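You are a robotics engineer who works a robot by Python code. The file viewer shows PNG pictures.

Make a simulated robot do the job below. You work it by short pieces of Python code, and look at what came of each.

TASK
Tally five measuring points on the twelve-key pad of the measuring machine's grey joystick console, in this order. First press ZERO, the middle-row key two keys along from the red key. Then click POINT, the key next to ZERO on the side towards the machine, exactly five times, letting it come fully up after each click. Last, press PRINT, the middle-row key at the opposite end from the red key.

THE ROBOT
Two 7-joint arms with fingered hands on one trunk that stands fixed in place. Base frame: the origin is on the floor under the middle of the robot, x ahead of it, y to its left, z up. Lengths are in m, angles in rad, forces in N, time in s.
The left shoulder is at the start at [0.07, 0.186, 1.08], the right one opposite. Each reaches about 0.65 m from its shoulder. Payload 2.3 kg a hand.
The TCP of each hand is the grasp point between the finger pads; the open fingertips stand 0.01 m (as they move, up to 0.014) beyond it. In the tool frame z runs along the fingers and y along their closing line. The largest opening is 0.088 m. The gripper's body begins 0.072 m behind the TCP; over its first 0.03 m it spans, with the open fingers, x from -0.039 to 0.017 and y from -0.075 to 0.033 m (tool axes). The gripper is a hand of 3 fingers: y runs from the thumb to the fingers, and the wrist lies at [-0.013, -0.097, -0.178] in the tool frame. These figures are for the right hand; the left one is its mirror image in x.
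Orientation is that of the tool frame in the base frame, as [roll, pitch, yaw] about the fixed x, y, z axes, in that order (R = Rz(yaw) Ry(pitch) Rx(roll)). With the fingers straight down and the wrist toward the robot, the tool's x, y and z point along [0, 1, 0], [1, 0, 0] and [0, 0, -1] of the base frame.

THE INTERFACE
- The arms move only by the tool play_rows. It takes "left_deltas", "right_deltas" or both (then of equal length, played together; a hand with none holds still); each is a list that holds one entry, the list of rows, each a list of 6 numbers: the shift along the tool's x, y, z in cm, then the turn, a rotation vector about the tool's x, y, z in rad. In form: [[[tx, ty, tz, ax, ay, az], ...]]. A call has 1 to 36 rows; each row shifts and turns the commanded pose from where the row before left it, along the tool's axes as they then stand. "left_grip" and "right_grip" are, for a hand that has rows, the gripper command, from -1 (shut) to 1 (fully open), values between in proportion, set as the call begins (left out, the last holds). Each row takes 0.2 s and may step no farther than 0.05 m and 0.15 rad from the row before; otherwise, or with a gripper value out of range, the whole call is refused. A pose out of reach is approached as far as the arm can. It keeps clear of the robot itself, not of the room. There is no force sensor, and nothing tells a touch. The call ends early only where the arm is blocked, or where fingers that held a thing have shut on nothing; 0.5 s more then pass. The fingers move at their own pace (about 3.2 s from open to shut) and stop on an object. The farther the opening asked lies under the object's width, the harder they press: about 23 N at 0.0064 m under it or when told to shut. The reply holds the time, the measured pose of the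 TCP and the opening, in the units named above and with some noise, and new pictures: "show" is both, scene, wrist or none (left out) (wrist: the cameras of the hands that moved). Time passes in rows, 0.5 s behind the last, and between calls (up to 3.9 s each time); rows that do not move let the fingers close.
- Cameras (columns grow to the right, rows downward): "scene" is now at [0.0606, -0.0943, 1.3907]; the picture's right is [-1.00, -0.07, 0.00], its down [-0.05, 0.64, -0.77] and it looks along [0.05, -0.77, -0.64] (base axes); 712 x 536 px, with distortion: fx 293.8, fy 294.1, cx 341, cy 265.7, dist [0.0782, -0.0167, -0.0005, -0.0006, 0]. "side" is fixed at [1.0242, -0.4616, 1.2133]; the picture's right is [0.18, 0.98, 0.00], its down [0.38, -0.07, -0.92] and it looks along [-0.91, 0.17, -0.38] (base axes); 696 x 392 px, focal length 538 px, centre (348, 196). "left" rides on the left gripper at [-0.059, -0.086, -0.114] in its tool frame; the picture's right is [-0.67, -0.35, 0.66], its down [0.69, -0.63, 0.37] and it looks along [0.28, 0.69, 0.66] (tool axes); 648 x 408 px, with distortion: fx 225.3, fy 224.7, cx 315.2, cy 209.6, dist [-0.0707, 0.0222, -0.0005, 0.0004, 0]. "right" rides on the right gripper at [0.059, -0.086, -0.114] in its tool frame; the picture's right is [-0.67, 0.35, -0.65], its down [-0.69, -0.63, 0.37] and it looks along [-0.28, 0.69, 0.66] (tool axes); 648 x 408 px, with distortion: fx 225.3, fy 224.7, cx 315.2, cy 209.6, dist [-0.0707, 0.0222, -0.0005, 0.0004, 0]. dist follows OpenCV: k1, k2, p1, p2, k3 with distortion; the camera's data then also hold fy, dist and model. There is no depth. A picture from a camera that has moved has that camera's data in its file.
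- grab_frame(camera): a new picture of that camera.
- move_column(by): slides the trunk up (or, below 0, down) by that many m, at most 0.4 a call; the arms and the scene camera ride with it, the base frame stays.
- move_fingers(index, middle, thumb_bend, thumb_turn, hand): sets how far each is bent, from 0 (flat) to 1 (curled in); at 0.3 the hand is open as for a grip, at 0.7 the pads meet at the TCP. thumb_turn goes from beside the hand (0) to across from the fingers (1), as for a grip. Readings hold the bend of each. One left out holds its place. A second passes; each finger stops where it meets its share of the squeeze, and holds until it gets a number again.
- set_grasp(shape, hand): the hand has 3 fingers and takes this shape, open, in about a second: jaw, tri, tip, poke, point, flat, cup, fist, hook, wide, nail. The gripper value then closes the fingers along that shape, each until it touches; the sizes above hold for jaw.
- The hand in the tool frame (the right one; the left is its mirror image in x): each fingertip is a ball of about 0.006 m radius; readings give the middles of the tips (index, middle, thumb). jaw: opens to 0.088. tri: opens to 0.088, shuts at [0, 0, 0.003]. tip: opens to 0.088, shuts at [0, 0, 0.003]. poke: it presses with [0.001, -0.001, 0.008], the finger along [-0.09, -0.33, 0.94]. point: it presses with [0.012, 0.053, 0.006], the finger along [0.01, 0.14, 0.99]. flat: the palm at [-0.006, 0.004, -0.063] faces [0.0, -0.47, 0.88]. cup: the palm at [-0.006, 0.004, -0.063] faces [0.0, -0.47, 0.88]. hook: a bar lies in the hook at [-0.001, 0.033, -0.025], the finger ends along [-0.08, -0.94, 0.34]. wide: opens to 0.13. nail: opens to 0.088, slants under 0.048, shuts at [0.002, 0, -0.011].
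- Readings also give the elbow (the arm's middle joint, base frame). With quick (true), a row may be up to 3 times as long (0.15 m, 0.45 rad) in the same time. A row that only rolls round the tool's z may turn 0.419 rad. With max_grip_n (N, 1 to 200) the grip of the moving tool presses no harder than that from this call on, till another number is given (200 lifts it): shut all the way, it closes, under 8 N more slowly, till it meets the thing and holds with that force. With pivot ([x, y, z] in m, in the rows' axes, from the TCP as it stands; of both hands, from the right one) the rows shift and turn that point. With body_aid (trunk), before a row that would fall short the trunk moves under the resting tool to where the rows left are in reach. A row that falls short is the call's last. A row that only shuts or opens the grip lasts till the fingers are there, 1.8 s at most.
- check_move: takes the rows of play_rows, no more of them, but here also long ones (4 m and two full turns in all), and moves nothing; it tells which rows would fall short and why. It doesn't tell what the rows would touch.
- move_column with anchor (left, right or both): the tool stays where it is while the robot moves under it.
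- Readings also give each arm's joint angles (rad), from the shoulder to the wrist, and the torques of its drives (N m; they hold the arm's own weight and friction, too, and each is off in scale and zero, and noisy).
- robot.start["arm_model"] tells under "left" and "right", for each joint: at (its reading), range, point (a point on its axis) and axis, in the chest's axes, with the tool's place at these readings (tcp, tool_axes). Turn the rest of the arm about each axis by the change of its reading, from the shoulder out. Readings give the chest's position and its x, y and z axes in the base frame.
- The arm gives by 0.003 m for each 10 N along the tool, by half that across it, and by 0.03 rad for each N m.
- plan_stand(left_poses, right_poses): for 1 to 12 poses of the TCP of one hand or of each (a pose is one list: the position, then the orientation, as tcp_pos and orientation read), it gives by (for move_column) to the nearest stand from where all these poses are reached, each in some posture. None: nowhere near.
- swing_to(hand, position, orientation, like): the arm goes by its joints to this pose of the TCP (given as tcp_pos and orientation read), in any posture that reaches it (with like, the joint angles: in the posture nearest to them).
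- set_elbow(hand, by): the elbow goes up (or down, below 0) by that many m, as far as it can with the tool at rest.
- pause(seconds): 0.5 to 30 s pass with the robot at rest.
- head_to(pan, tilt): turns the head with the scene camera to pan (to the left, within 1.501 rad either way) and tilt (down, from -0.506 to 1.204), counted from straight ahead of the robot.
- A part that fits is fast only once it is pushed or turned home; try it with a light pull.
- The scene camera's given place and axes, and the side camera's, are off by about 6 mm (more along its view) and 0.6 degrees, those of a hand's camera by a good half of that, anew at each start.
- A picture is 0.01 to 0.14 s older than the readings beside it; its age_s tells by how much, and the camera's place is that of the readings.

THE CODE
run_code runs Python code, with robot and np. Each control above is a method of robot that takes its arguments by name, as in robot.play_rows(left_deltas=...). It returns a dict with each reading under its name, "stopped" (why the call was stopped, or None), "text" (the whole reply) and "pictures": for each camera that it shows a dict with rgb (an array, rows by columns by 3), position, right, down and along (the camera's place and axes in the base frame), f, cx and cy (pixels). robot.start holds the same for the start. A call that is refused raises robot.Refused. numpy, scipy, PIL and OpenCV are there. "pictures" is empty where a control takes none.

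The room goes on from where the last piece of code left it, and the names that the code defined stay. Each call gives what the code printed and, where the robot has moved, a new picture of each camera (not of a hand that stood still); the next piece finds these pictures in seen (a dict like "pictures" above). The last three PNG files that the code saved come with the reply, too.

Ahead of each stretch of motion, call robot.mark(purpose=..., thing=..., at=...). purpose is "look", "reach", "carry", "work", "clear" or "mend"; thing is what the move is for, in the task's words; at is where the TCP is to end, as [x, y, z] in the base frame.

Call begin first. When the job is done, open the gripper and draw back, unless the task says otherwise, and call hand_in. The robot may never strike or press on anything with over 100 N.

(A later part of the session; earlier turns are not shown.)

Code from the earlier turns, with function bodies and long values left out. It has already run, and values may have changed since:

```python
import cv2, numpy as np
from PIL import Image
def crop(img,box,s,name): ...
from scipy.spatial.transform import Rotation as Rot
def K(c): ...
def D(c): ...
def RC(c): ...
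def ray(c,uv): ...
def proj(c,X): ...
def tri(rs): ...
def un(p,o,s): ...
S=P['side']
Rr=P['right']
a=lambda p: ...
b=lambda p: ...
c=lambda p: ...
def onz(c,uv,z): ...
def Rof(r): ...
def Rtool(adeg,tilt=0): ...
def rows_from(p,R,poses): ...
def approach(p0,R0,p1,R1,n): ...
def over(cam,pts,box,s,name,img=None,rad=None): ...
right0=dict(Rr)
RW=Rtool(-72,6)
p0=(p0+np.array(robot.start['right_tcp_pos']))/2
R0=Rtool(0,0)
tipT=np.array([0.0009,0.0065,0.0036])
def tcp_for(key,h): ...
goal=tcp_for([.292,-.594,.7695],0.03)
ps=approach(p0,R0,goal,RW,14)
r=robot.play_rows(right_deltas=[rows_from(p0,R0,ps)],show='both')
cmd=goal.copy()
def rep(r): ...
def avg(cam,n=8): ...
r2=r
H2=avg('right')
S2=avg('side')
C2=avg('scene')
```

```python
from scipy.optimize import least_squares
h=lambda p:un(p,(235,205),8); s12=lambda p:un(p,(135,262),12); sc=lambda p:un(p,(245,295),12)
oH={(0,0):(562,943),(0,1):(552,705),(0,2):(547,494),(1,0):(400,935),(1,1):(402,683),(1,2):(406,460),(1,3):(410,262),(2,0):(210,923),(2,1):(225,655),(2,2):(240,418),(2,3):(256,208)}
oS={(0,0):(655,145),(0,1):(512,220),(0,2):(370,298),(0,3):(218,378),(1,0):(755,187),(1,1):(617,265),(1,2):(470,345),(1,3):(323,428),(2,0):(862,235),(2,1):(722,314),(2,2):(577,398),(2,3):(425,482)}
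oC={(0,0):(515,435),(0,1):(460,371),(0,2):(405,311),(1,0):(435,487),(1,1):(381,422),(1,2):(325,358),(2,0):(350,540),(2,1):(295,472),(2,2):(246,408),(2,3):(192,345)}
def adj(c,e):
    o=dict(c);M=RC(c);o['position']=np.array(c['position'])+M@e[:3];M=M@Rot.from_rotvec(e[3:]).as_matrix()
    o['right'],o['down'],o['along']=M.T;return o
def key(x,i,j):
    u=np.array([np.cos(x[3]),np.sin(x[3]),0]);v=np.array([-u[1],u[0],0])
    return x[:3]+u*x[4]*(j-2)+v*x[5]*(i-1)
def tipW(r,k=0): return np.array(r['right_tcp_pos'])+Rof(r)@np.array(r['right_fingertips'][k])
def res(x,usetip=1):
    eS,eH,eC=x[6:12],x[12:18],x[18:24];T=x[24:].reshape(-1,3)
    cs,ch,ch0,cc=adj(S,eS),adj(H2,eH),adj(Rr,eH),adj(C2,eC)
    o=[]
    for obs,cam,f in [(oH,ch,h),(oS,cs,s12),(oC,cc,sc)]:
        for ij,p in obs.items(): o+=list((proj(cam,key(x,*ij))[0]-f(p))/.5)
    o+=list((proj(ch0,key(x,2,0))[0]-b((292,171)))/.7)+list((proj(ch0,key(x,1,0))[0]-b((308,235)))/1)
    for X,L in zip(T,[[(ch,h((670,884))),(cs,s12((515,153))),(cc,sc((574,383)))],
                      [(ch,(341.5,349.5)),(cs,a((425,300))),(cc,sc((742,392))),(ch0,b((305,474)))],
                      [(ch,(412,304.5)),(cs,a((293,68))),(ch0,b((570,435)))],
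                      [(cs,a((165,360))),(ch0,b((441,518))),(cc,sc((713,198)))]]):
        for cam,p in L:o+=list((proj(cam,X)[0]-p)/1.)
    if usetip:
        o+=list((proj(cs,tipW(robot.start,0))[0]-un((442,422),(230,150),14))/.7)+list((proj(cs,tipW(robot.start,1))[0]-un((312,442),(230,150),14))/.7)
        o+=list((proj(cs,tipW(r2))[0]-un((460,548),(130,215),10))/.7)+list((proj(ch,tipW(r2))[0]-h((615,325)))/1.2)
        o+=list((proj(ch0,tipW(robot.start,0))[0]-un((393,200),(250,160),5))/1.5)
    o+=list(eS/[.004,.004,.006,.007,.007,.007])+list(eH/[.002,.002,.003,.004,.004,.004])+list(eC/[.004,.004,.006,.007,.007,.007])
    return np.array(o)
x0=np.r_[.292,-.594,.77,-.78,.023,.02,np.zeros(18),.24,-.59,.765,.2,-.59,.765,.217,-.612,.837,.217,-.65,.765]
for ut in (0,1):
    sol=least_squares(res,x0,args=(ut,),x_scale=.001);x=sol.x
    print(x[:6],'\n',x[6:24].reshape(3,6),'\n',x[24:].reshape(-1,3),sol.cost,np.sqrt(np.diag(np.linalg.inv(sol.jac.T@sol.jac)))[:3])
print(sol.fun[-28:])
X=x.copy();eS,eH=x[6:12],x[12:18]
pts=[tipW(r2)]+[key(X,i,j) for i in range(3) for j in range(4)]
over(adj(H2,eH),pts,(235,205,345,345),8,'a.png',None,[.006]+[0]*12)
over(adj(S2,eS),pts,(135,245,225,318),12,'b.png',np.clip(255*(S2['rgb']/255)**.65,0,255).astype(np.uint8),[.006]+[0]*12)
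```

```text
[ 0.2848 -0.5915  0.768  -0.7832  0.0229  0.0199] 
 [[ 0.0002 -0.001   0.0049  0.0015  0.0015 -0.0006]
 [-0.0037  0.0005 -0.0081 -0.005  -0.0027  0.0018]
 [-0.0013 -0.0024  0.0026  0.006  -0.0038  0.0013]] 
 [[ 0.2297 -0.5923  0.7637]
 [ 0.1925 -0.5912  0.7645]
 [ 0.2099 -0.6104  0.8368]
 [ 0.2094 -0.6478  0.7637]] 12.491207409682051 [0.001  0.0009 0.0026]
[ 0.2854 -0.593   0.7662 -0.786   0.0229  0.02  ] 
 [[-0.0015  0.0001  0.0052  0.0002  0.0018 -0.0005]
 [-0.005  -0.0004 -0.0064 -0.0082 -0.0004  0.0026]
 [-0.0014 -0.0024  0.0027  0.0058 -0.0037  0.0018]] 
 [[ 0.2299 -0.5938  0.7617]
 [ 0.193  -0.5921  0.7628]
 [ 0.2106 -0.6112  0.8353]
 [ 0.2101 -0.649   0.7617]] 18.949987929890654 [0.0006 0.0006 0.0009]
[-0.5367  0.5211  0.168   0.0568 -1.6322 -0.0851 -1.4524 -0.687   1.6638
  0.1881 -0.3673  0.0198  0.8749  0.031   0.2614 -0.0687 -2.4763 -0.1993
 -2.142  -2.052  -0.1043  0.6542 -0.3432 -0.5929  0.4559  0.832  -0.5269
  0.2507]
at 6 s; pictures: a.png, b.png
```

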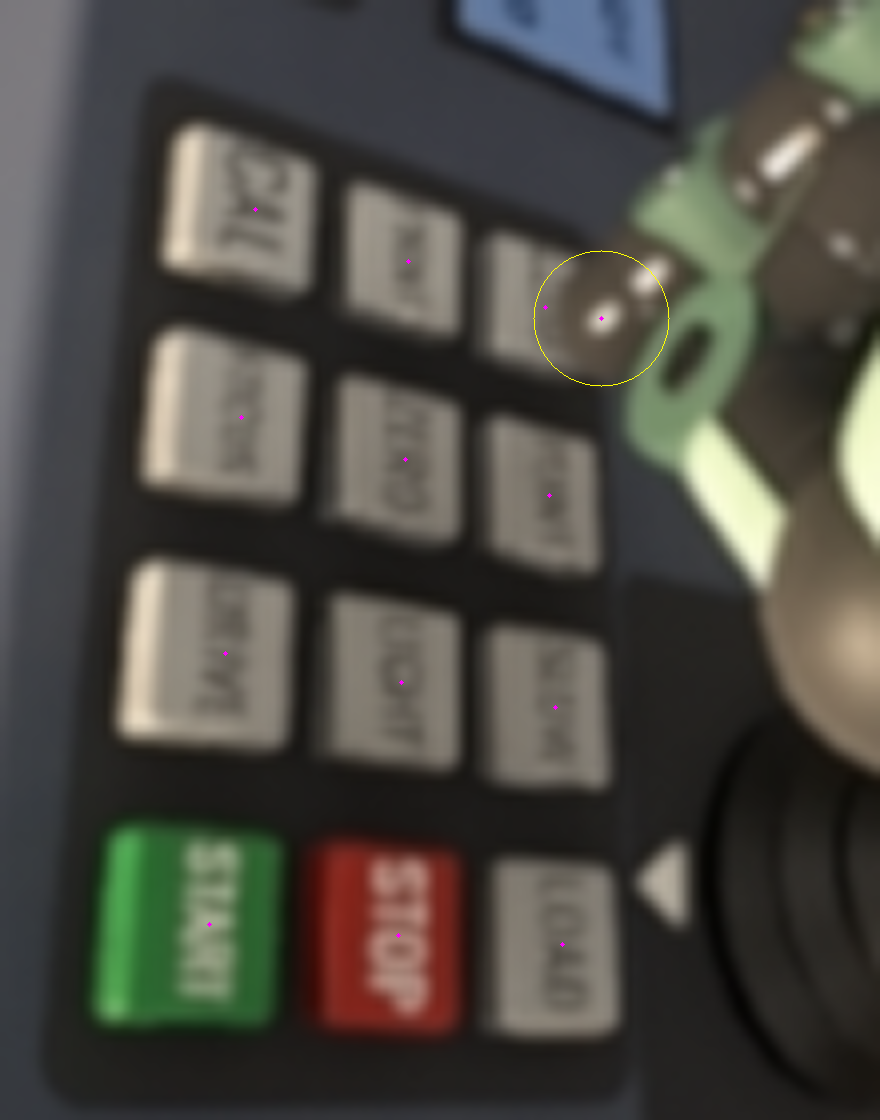

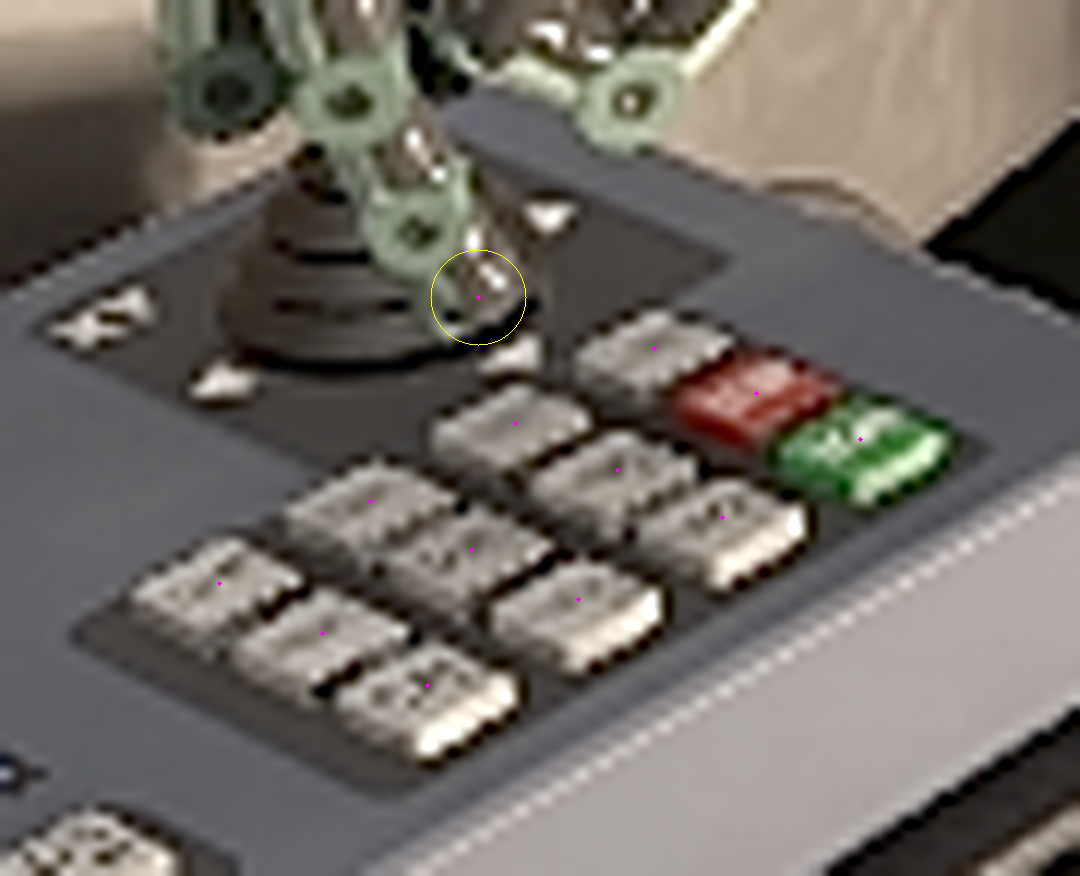

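```python
ZERO,POINT,PRINT=key(X,1,2),key(X,0,2),key(X,1,3)
print(ZERO,POINT,PRINT)
def go(offs,show='both'):
    global cmd,r
    ps=[(cmd+np.array(o),RW) for o in offs]
    r=robot.play_rows(right_deltas=[rows_from(cmd,RW,ps)],show=show);cmd=ps[-1][0];rep(r);log.append((cmd.copy(),r));return r
log=[]
d=ZERO+[0,0,.006+.004]-tipW(r2)
robot.mark(purpose='reach',thing='ZERO key',at=[float(v) for v in cmd+d])
go([d*[.35,.35,.2],d*[.8,.8,.55],d*[1,1,.85],d])
r3=r;H3=avg('right');S3=avg('side')
def look(H,S_,r):
    pts=[tipW(r)]+[key(X,i,j) for i in range(3) for j in range(4)]
    g=lambda im:np.clip(255*(im/255)**.75,0,255).astype(np.uint8)
    over(adj(H,eH),pts,(250,195,360,315),8,'a.png',g(H['rgb']),[.006]+[0]*12)
    over(adj(S_,eS),pts,(135,255,225,318),12,'b.png',g(S_['rgb']),[.006]+[0]*12)
look(H3,S3,r)
```

```text
[ 0.2854 -0.593   0.7662] [ 0.2713 -0.6071  0.7662] [ 0.3016 -0.6092  0.7662]
t 6.9 stop None tcp [0.2841, -0.5935, 0.7803] cmd [ 0.2835 -0.5937  0.7793] rot err [ 0.0021 -0.0024 -0.0061]
 bend [0.71, 0.93, 1.0, 1.0] tip [0.0025, 0.001, 0.0027] tipW [ 0.2869 -0.5939  0.7777]
 q [1.772, 0.632, -0.792, 1.421, -0.583, 0.367, 1.33] tau [4.15, -0.74, -1.71, -1.16, 0.2, 0.17, 0.03] chest [0.0039, -0.0041, 1.0797]
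at 7 s; pictures: scene, right, side, a.png, b.png
```

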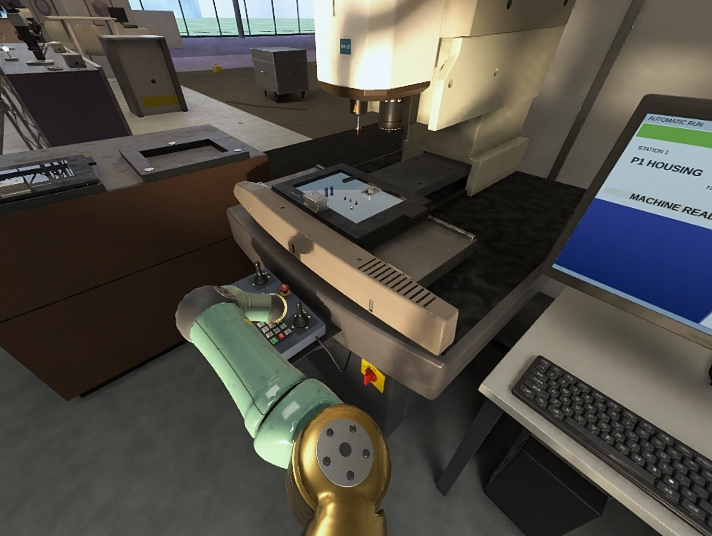

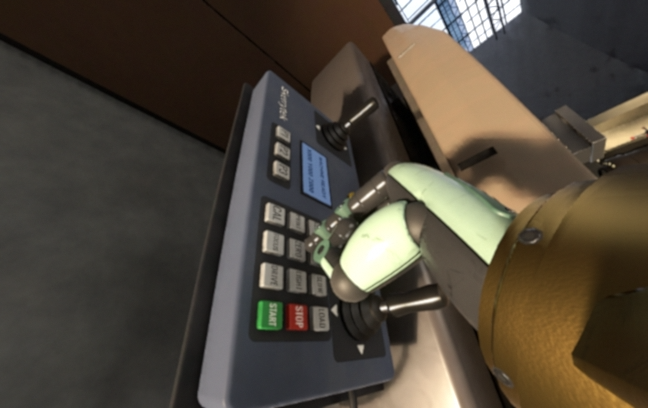

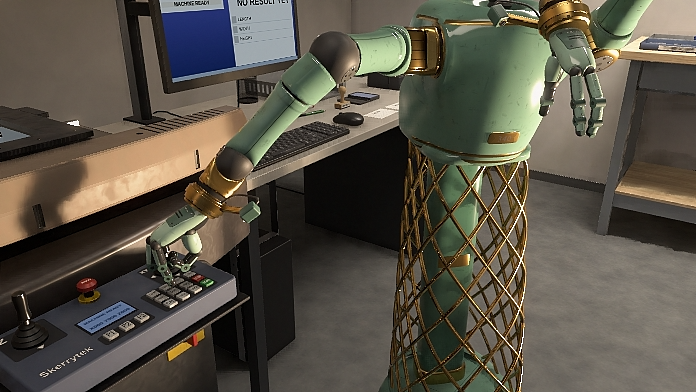

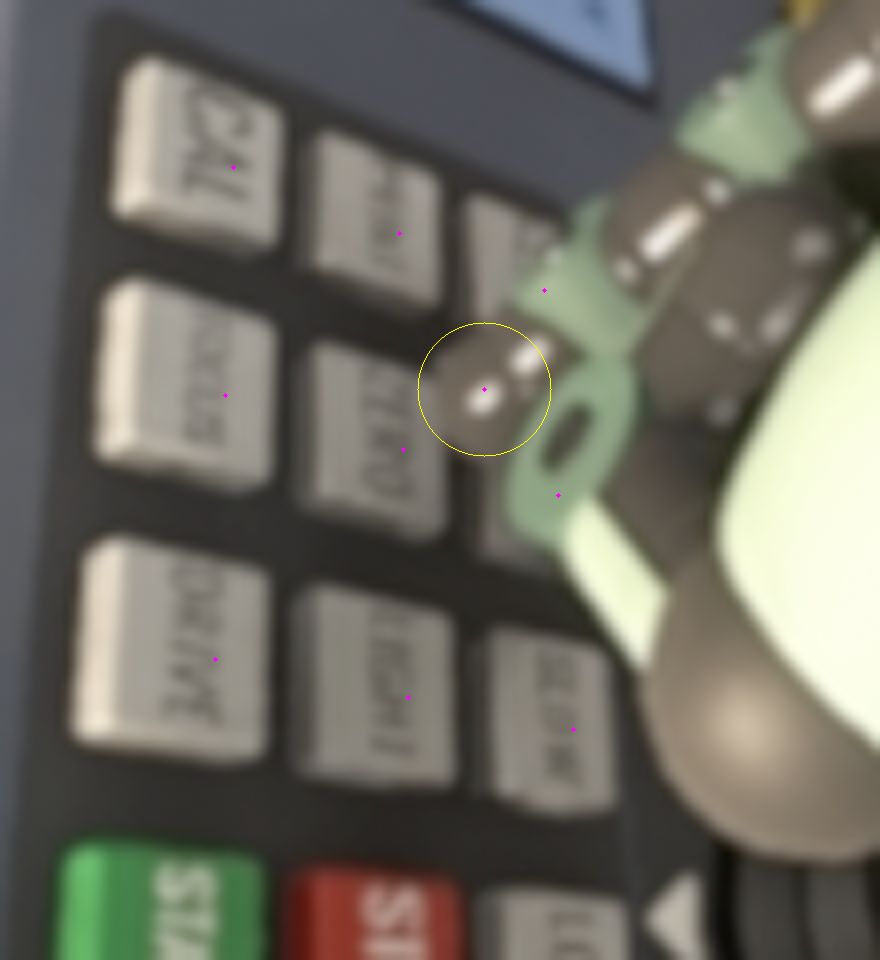

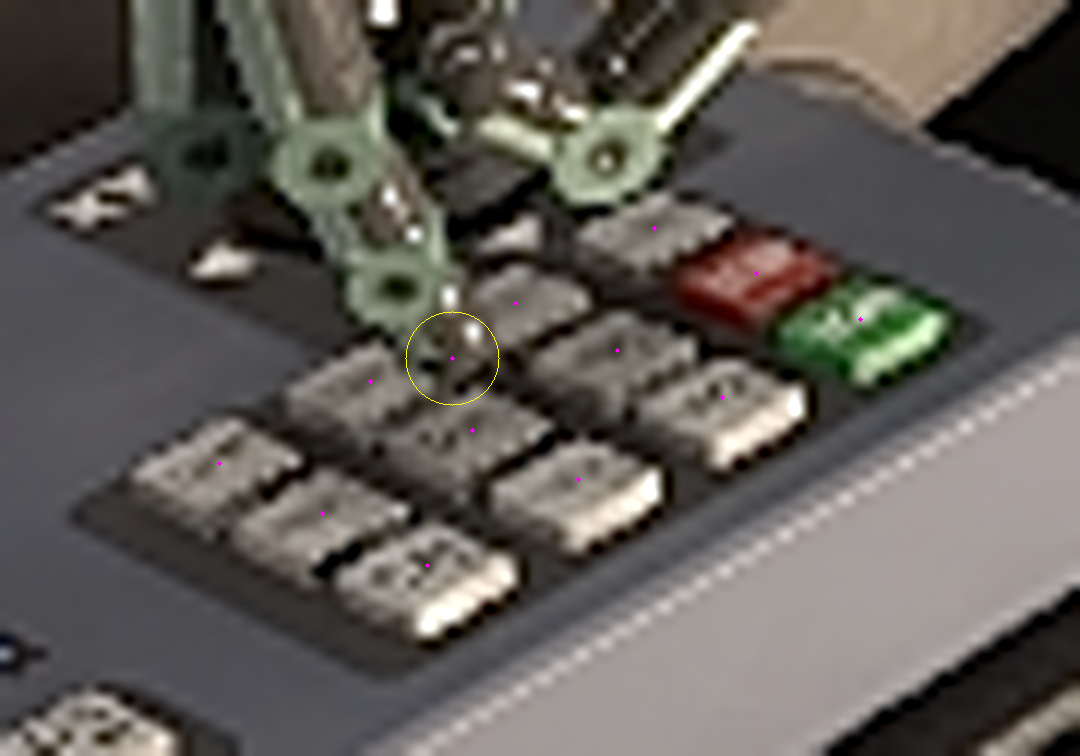

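```python
def rect(cam,z=None,ppm=4000,ext=(-.062,.038,-.034,.034)):
    u=np.array([np.cos(X[3]),np.sin(X[3]),0]);v=np.array([-u[1],u[0],0])
    us=np.arange(ext[1],ext[0],-1/ppm);vs=np.arange(ext[2],ext[3],1/ppm)
    G=X[:3]+us[None,:,None]*u+vs[:,None,None]*v
    uv=proj(cam,G.reshape(-1,3)).reshape(len(vs),len(us),2).astype(np.float32)
    return cv2.remap(cam['rgb'],uv[...,0],uv[...,1],cv2.INTER_CUBIC),G,us,vs
ref,G,us,vs=rect(adj(H2,eH))
def track(H,keys):
    cam=adj(H,eH);im,_,_,_=rect(cam);out={}
    u=np.array([np.cos(X[3]),np.sin(X[3]),0]);v=np.array([-u[1],u[0],0])
    for i,j in keys:
        cu=int(np.argmin(abs(us-X[4]*(j-2))));cv_=int(np.argmin(abs(vs-X[5]*(i-1))))
        t=ref[cv_-34:cv_+35,cu-42:cu+43];w=im[cv_-52:cv_+53,cu-58:cu+59]
        m=cv2.matchTemplate(w,t,cv2.TM_CCOEFF_NORMED);_,sc_,_,loc=cv2.minMaxLoc(m)
        du=-(loc[0]-16)/4000;dv=(loc[1]-18)/4000
        out[(i,j)]=(proj(cam,key(X,i,j)+du*u+dv*v)[0],sc_)
    return out
def relcam(H,keys):
    cam=adj(H,eH);tr=track(H,keys)
    f=lambda e:np.r_[np.concatenate([(proj(adj(cam,e),key(X,*ij))[0]-p)/.3 for ij,(p,s) in tr.items() if s>.75]),e/[.0015,.0015,.0015,.004,.004,.004]]
    so=least_squares(f,np.zeros(6),x_scale=.001,loss='soft_l1')
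    print('rel',so.x,so.cost,[round(s,2) for p,s in tr.values()]);return adj(cam,so.x)
c3=relcam(H3,[(2,0),(2,1),(2,2),(2,3),(1,0),(1,1),(1,3),(0,0),(0,1)])
T,e=tri([ray(c3,un((492,396),(250,195),8)),ray(adj(S3,eS),un((456,352),(135,255),12))]);print(T-ZERO,e,tipW(r3)-ZERO)
Image.fromarray(np.vstack([ref,rect(c3)[0]])).resize((800,1088)).save('a.png')
crop(H3['rgb'],(290,130,345,215),9,'b.png');Image.open('b.png').rotate(90,expand=True).save('b.png')
```

```text
rel [ 0.0013  0.001   0.001  -0.0005  0.0009 -0.0009] 2.3270485341154794 [0.98, 0.99, 0.99, 0.99, 0.99, 0.98, 0.99, 0.99, 0.95]
[-0.0008 -0.0012  0.0117] [np.float64(0.0007723367436095225), np.float64(0.0007723367436095322)] [ 0.0014 -0.001   0.0115]
at 7 s; pictures: a.png, b.png
```

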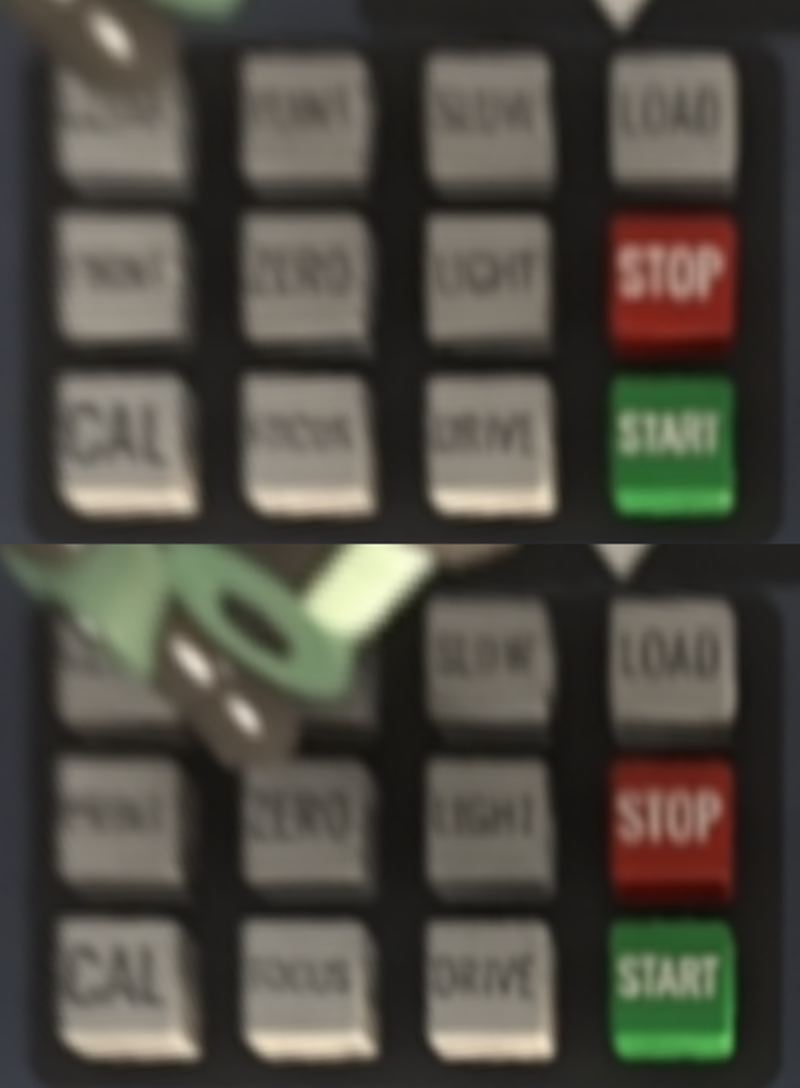

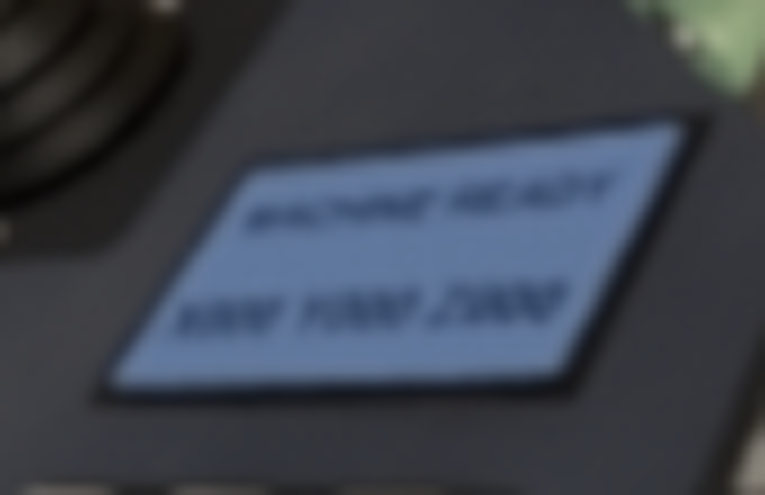

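```python
cmd3=cmd.copy()
robot.mark(purpose='work',thing='ZERO key',at=[float(v) for v in cmd+[0,.001,-.010]])
go([[0,.001,-.004],[0,.001,-.0075],[0,.001,-.010]])
r4=r;H4=avg('right');S4=avg('side')
look(H4,S4,r)
c4=relcam(H4,[(2,0),(2,1),(2,2),(2,3),(1,0),(1,1),(1,3),(0,0)])
print(c4['position']-c3['position'])
Image.fromarray(np.vstack([rect(c3)[0],rect(c4)[0]])).resize((800,1088)).save('c.png')
```

```text
t 8.0 stop None tcp [0.2827, -0.5906, 0.7721] cmd [ 0.2835 -0.5927  0.7693] rot err [ 0.0001 -0.0024 -0.0061]
 bend [0.71, 0.93, 1.0, 1.0] tip [0.0017, 0.0014, 0.0027] tipW [ 0.2848 -0.5917  0.7696]
 q [1.721, 0.63, -0.77, 1.398, -0.552, 0.37, 1.328] tau [3.28, -0.1, -0.97, -0.96, -0.02, -0.07, 0.04] chest [0.0036, -0.0022, 1.0798]
rel [ 0.0015 -0.0001  0.0022 -0.0016  0.0027 -0.0011] 4.46702907076614 [0.98, 0.99, 0.98, 0.98, 0.99, 0.98, 0.96, 0.98]
[ 0.0005  0.0025 -0.0089]
at 8 s; pictures: scene, right, side, a.png, b.png, c.png
```

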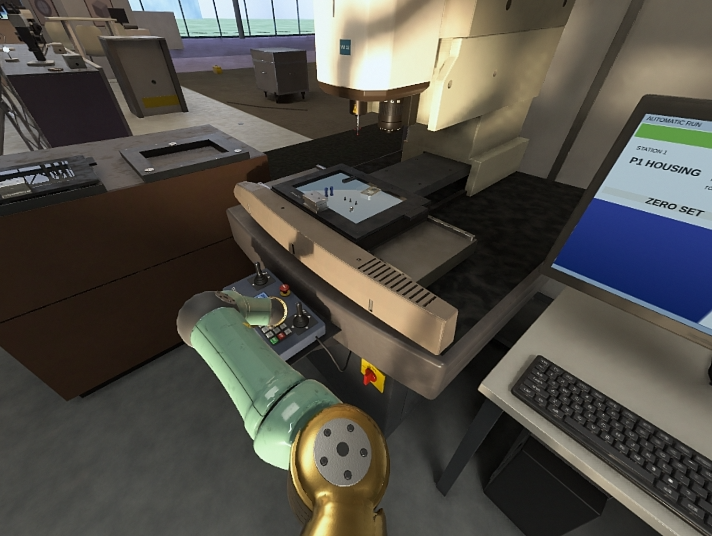

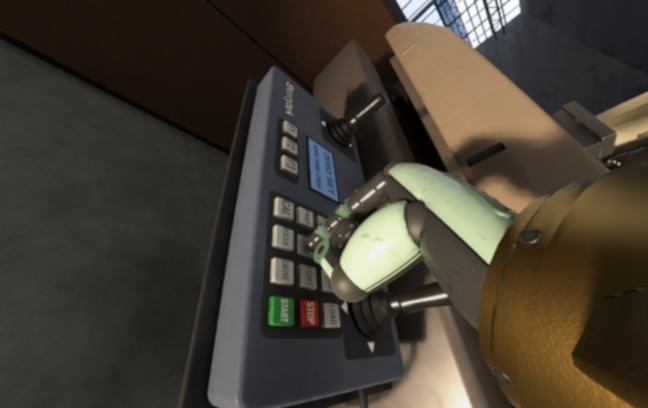

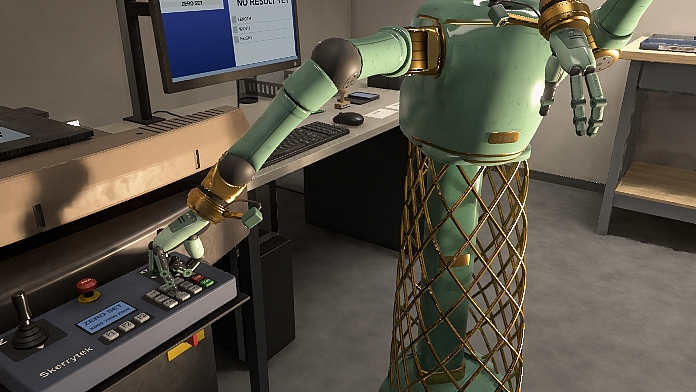

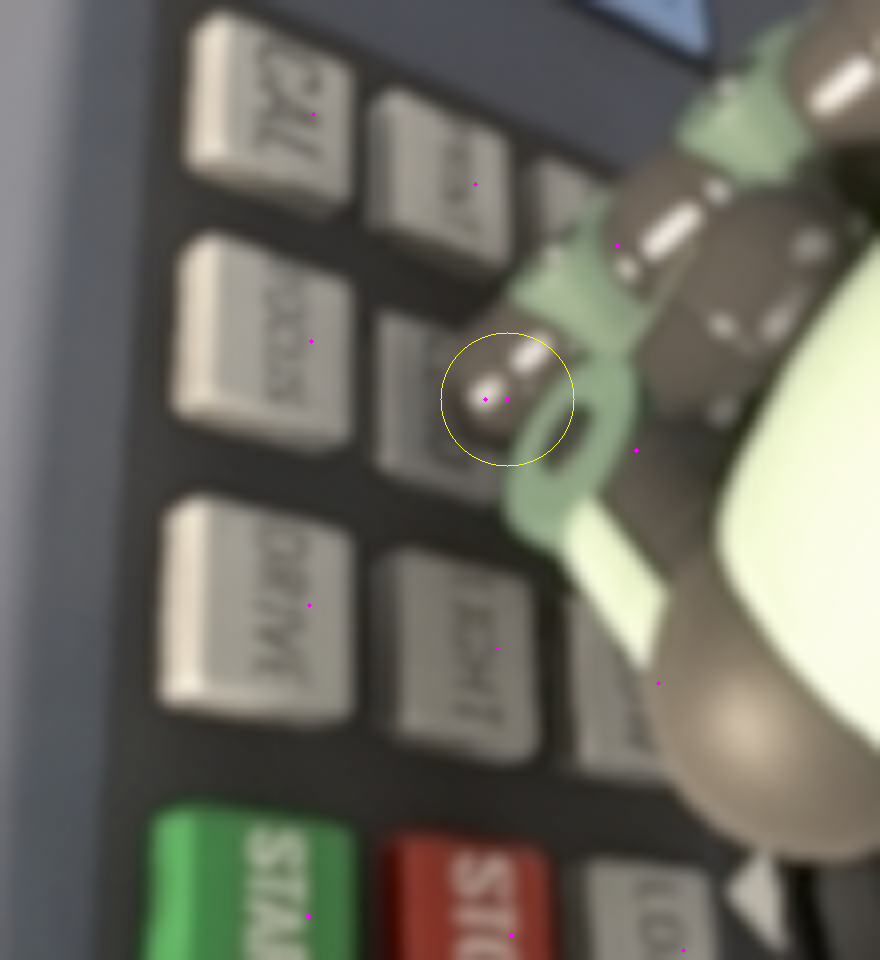

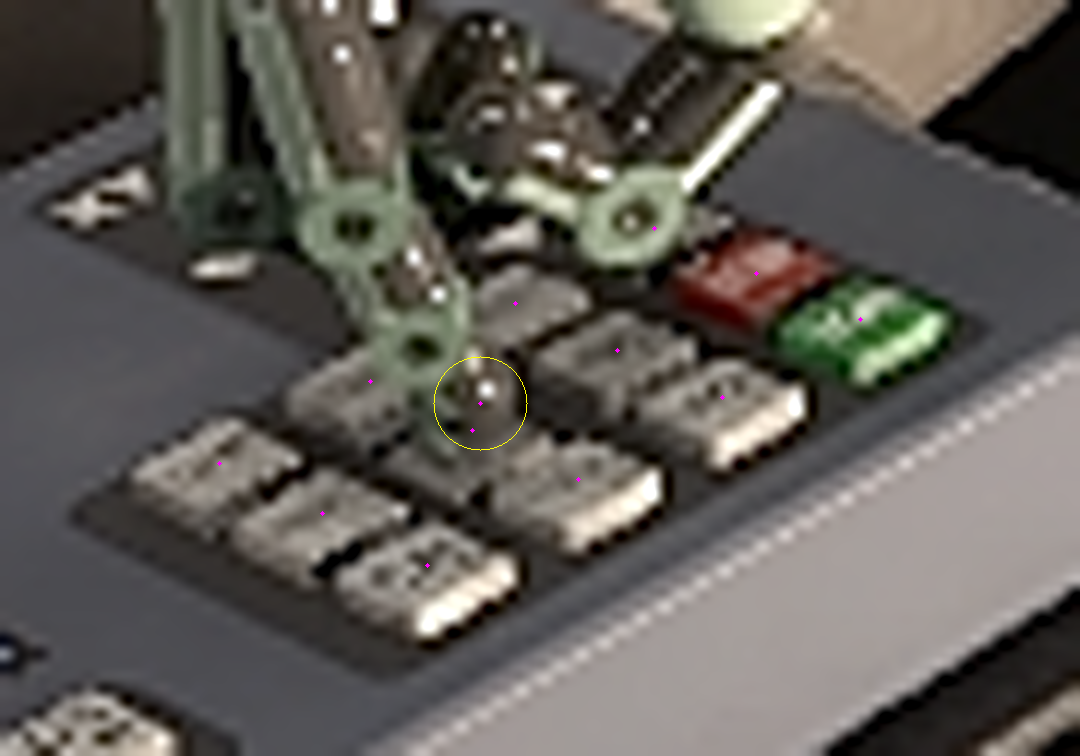

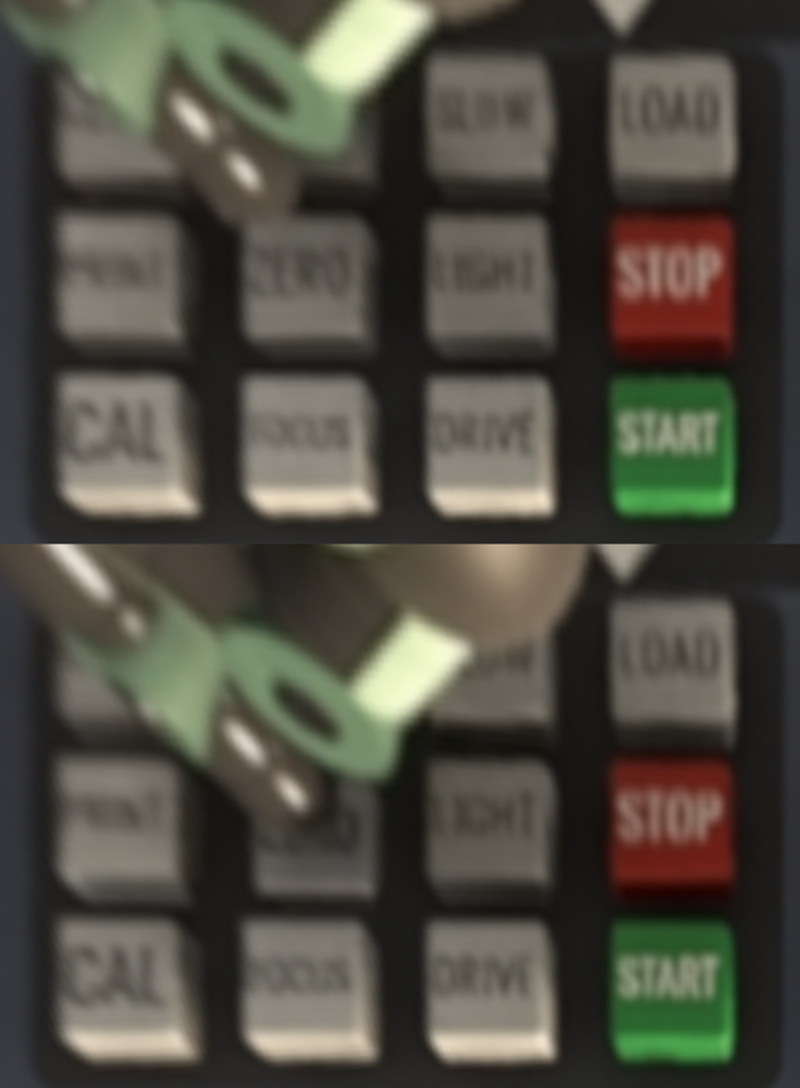

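```python
cmdZ=cmd.copy()
d=POINT-ZERO+[0,-.0003,0]
robot.mark(purpose='reach',thing='POINT key',at=[float(v) for v in cmd+d+[0,0,.012]])
go([[0,0,.006],d*.08+[0,0,.013],d*.5+[0,0,.016],d*.92+[0,0,.014],d+[0,0,.012]])
r5=r;H5=avg('right');S5=avg('side')
look(H5,S5,r);print(tipW(r)-POINT)
c5=relcam(H5,[(2,0),(2,1),(2,2),(2,3),(1,0),(1,1),(1,2),(1,3),(0,0)])
print(c5['position']-c3['position']-(POINT-ZERO))
```

```text
t 9.4 stop None tcp [0.2675, -0.6062, 0.7815] cmd [ 0.2694 -0.6071  0.7813] rot err [ 0.0021 -0.0024 -0.0061]
 bend [0.71, 0.93, 1.0, 1.0] tip [0.0016, 0.0005, 0.003] tipW [ 0.2693 -0.6065  0.7786]
 q [1.792, 0.707, -0.792, 1.388, -0.632, 0.374, 1.311] tau [3.7, -1.75, -1.75, -1.0, 0.26, 0.18, 0.04] chest [0.0045, -0.0046, 1.0811]
[-0.002   0.0006  0.0124]
rel [ 0.0016  0.0007  0.0012 -0.0008  0.0008 -0.0003] 2.3778839646020478 [0.99, 0.99, 0.99, 0.99, 0.99, 0.99, 0.98, 0.99, 0.98]
[0.0003 0.0014 0.0012]
at 9 s; pictures: scene, right, side, a.png, b.png
```

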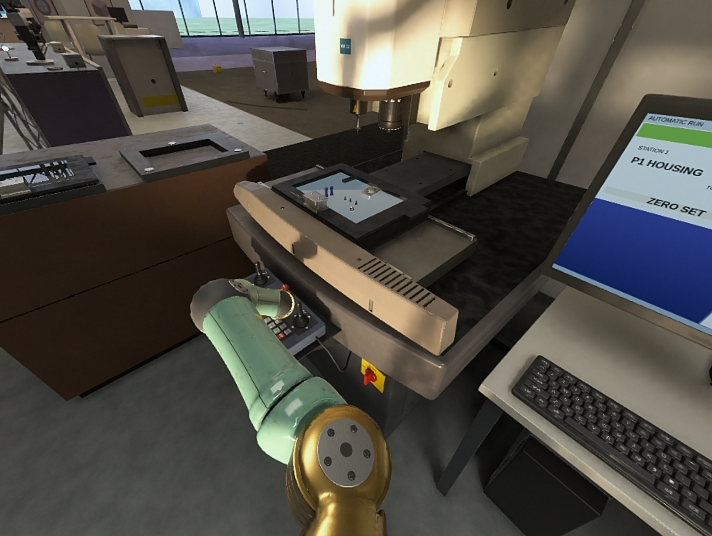

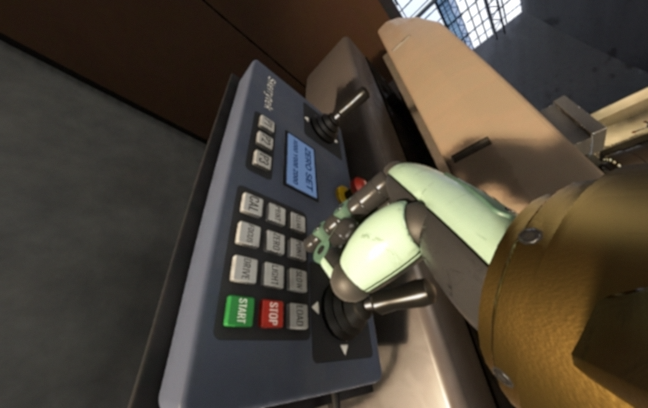

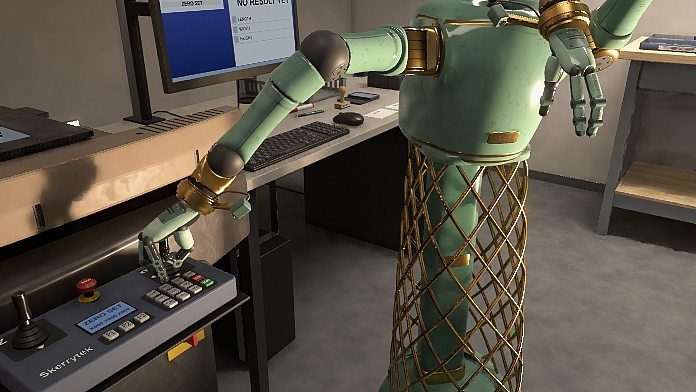

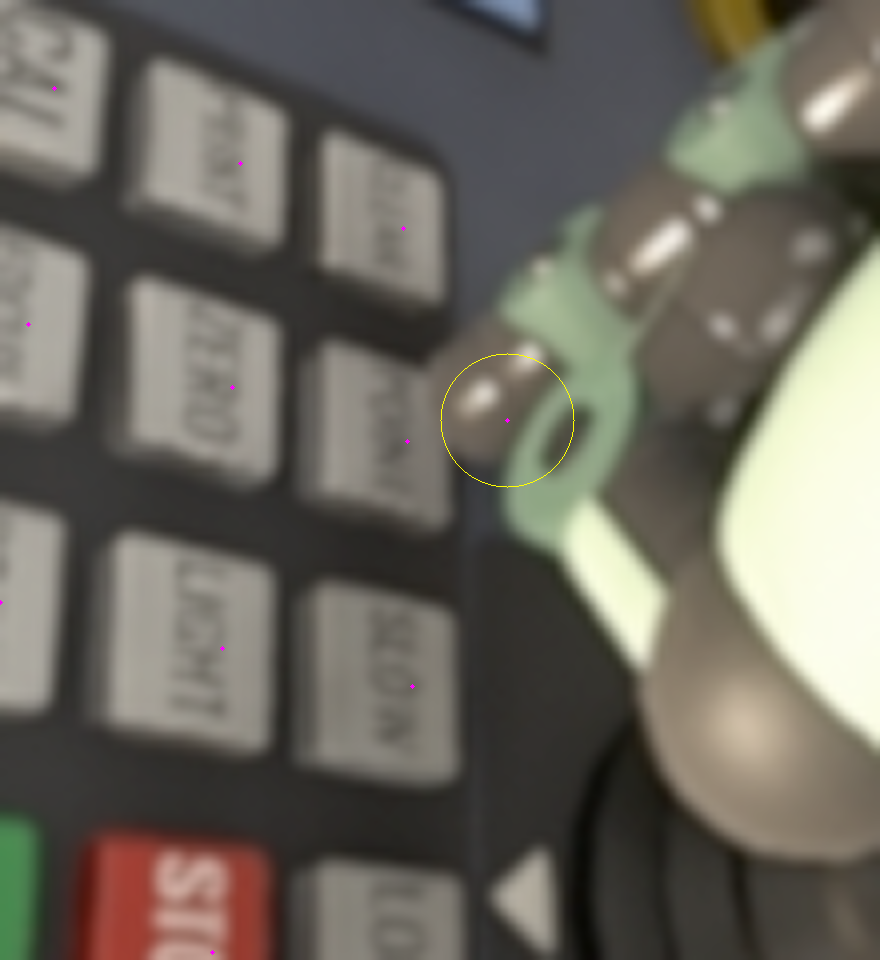

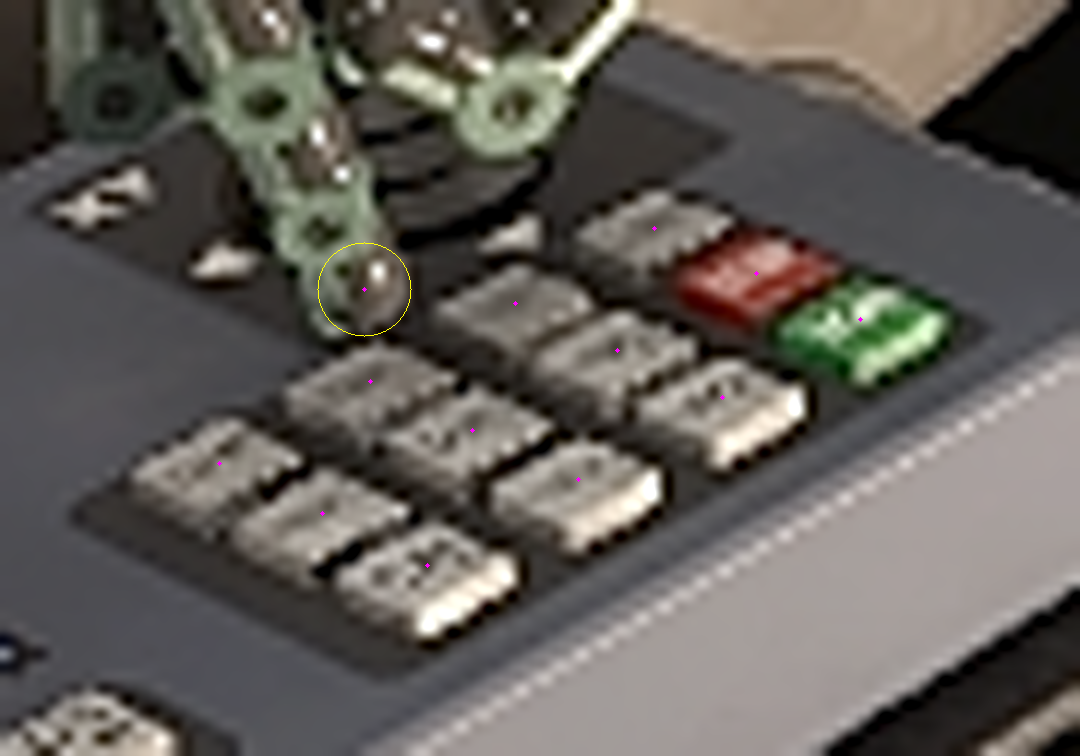

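```python
def click():
    go([[0,0,-z] for z in (.005,.0095,.012,.012,.012,.006,0)])
def disp(name):
    H=avg('right',4);S_=avg('side',4);C=avg('scene',4)
    A=cv2.resize(np.ascontiguousarray(np.rot90(H['rgb'][115:345,210:340])),None,fx=4,fy=4,interpolation=cv2.INTER_CUBIC)
    B=cv2.resize(S_['rgb'][290:340,70:145],(460,307),interpolation=cv2.INTER_CUBIC)
    Cc=cv2.resize(C['rgb'][160:228,610:712],(460,307),interpolation=cv2.INTER_CUBIC)
    Image.fromarray(np.vstack([A,np.hstack([B,Cc])])).save(name)
robot.mark(purpose='work',thing='POINT key',at=[float(v) for v in cmd])
click();disp('a.png')
```

```text
t 11.3 stop None tcp [0.2675, -0.6055, 0.7829] cmd [ 0.2694 -0.6071  0.7813] rot err [ 0.0021 -0.0024 -0.0061]
 bend [0.71, 0.93, 1.0, 1.0] tip [0.0028, -0.0003, 0.0018] tipW [ 0.2701 -0.6045  0.7811]
 q [1.798, 0.71, -0.794, 1.391, -0.632, 0.374, 1.304] tau [3.93, -1.9, -1.65, -1.01, 0.29, 0.18, 0.03] chest [0.0043, -0.0043, 1.0811]
at 11 s; pictures: scene, side, a.png
```

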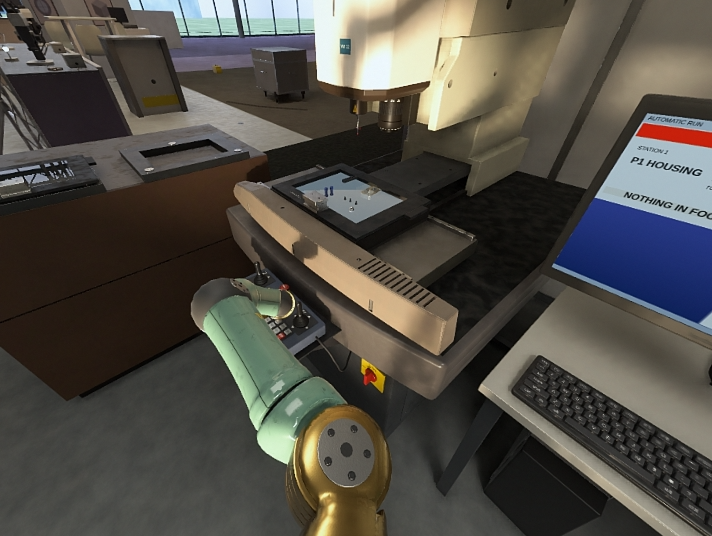

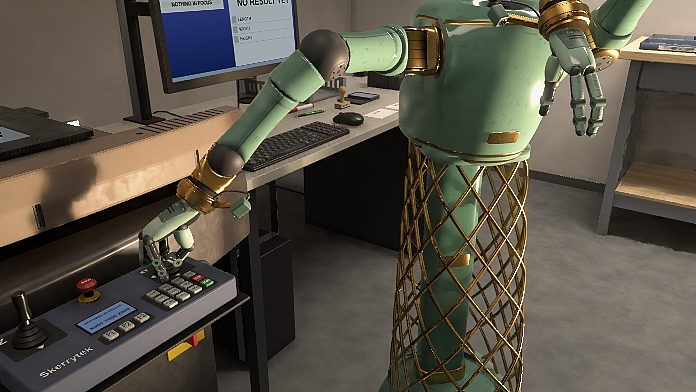

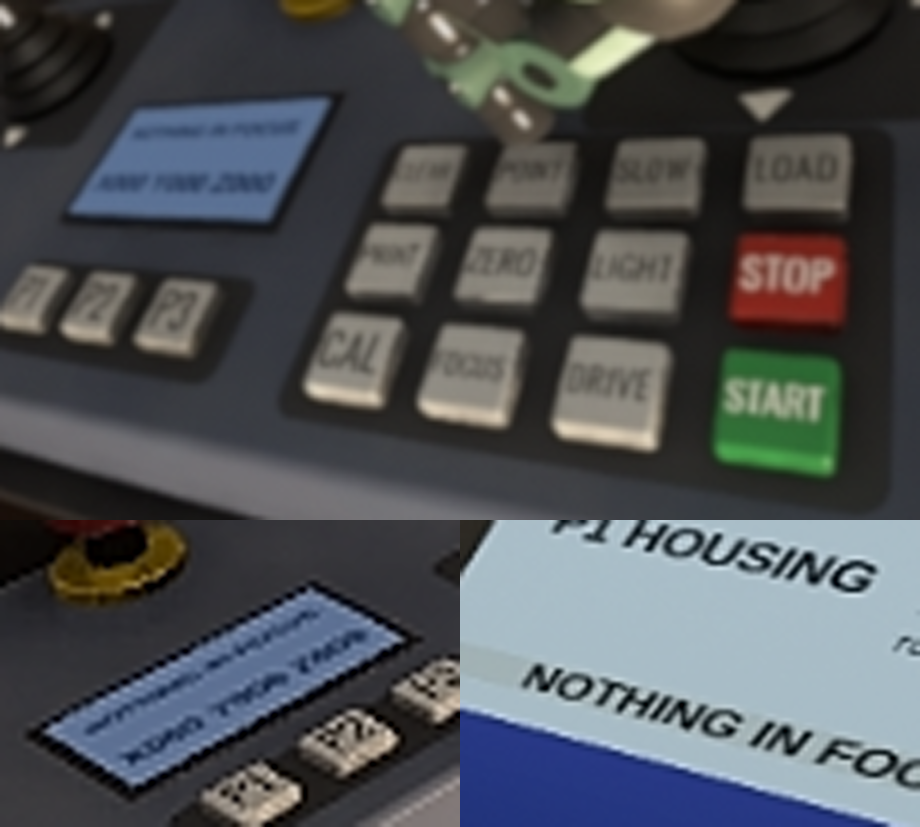

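```python
KK=[(2,0),(2,1),(2,2),(2,3),(1,0),(1,1),(1,2),(1,3),(0,0)]
shots={}
def click2(n):
    robot.mark(purpose='work',thing='POINT key',at=[float(v) for v in cmd])
    go([[0,0,-z] for z in (.005,.0095,.012)]);Hd=r['pictures']['right'];Sd=r['pictures'].get('side');rd=r
    go([[0,0,z] for z in (.006,.012)]);Hu=r['pictures']['right']
    shots[n]=(Hd,Hu,Sd,rd,r)
    return np.hstack([rect(relcam(H,KK),ppm=5000,ext=(-.062,.038,-.04,.014))[0] for H in (Hd,Hu)])
im=click2(2);Image.fromarray(im).save('b.png')
Image.fromarray(np.vstack([cv2.resize(np.ascontiguousarray(np.rot90(H['rgb'][115:345,220:340])),None,fx=4,fy=4,interpolation=cv2.INTER_CUBIC) for H in shots[2][:2]])).save('a.png')
```

```text
t 12.3 stop None tcp [0.2683, -0.6053, 0.7718] cmd [ 0.2694 -0.6071  0.7693] rot err [ 0.0021 -0.0024 -0.0061]
 bend [0.71, 0.93, 1.0, 1.0] tip [0.002, -0.0007, 0.0013] tipW [ 0.27   -0.6041  0.7704]
 q [1.737, 0.719, -0.759, 1.354, -0.6, 0.377, 1.299] tau [3.25, -0.45, -0.78, -1.05, 0.01, -0.01, 0.03] chest [0.0044, -0.0041, 1.0798]
t 13.1 stop None tcp [0.2676, -0.6059, 0.7834] cmd [ 0.2694 -0.6071  0.7813] rot err [ 0.0021 -0.0024 -0.0061]
 bend [0.71, 0.93, 1.0, 1.0] tip [0.0021, -0.0001, 0.0031] tipW [ 0.2697 -0.6054  0.7803]
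 q [1.805, 0.716, -0.792, 1.391, -0.632, 0.374, 1.295] tau [3.98, -1.99, -1.47, -1.33, 0.21, 0.03, 0.05] chest [0.0047, -0.0044, 1.0797]
rel [ 0.0011  0.0001  0.0007 -0.0018  0.0007 -0.0008] 2.4577586660180017 [0.98, 0.99, 0.99, 0.99, 0.99, 0.98, 0.98, 0.99, 0.98]
rel [ 0.0011  0.0007  0.0001 -0.0016 -0.0008 -0.0007] 2.6167266355328485 [0.99, 0.99, 0.99, 0.99, 0.99, 0.99, 0.99, 0.99, 0.98]
at 13 s; pictures: scene, side, b.png, a.png
```

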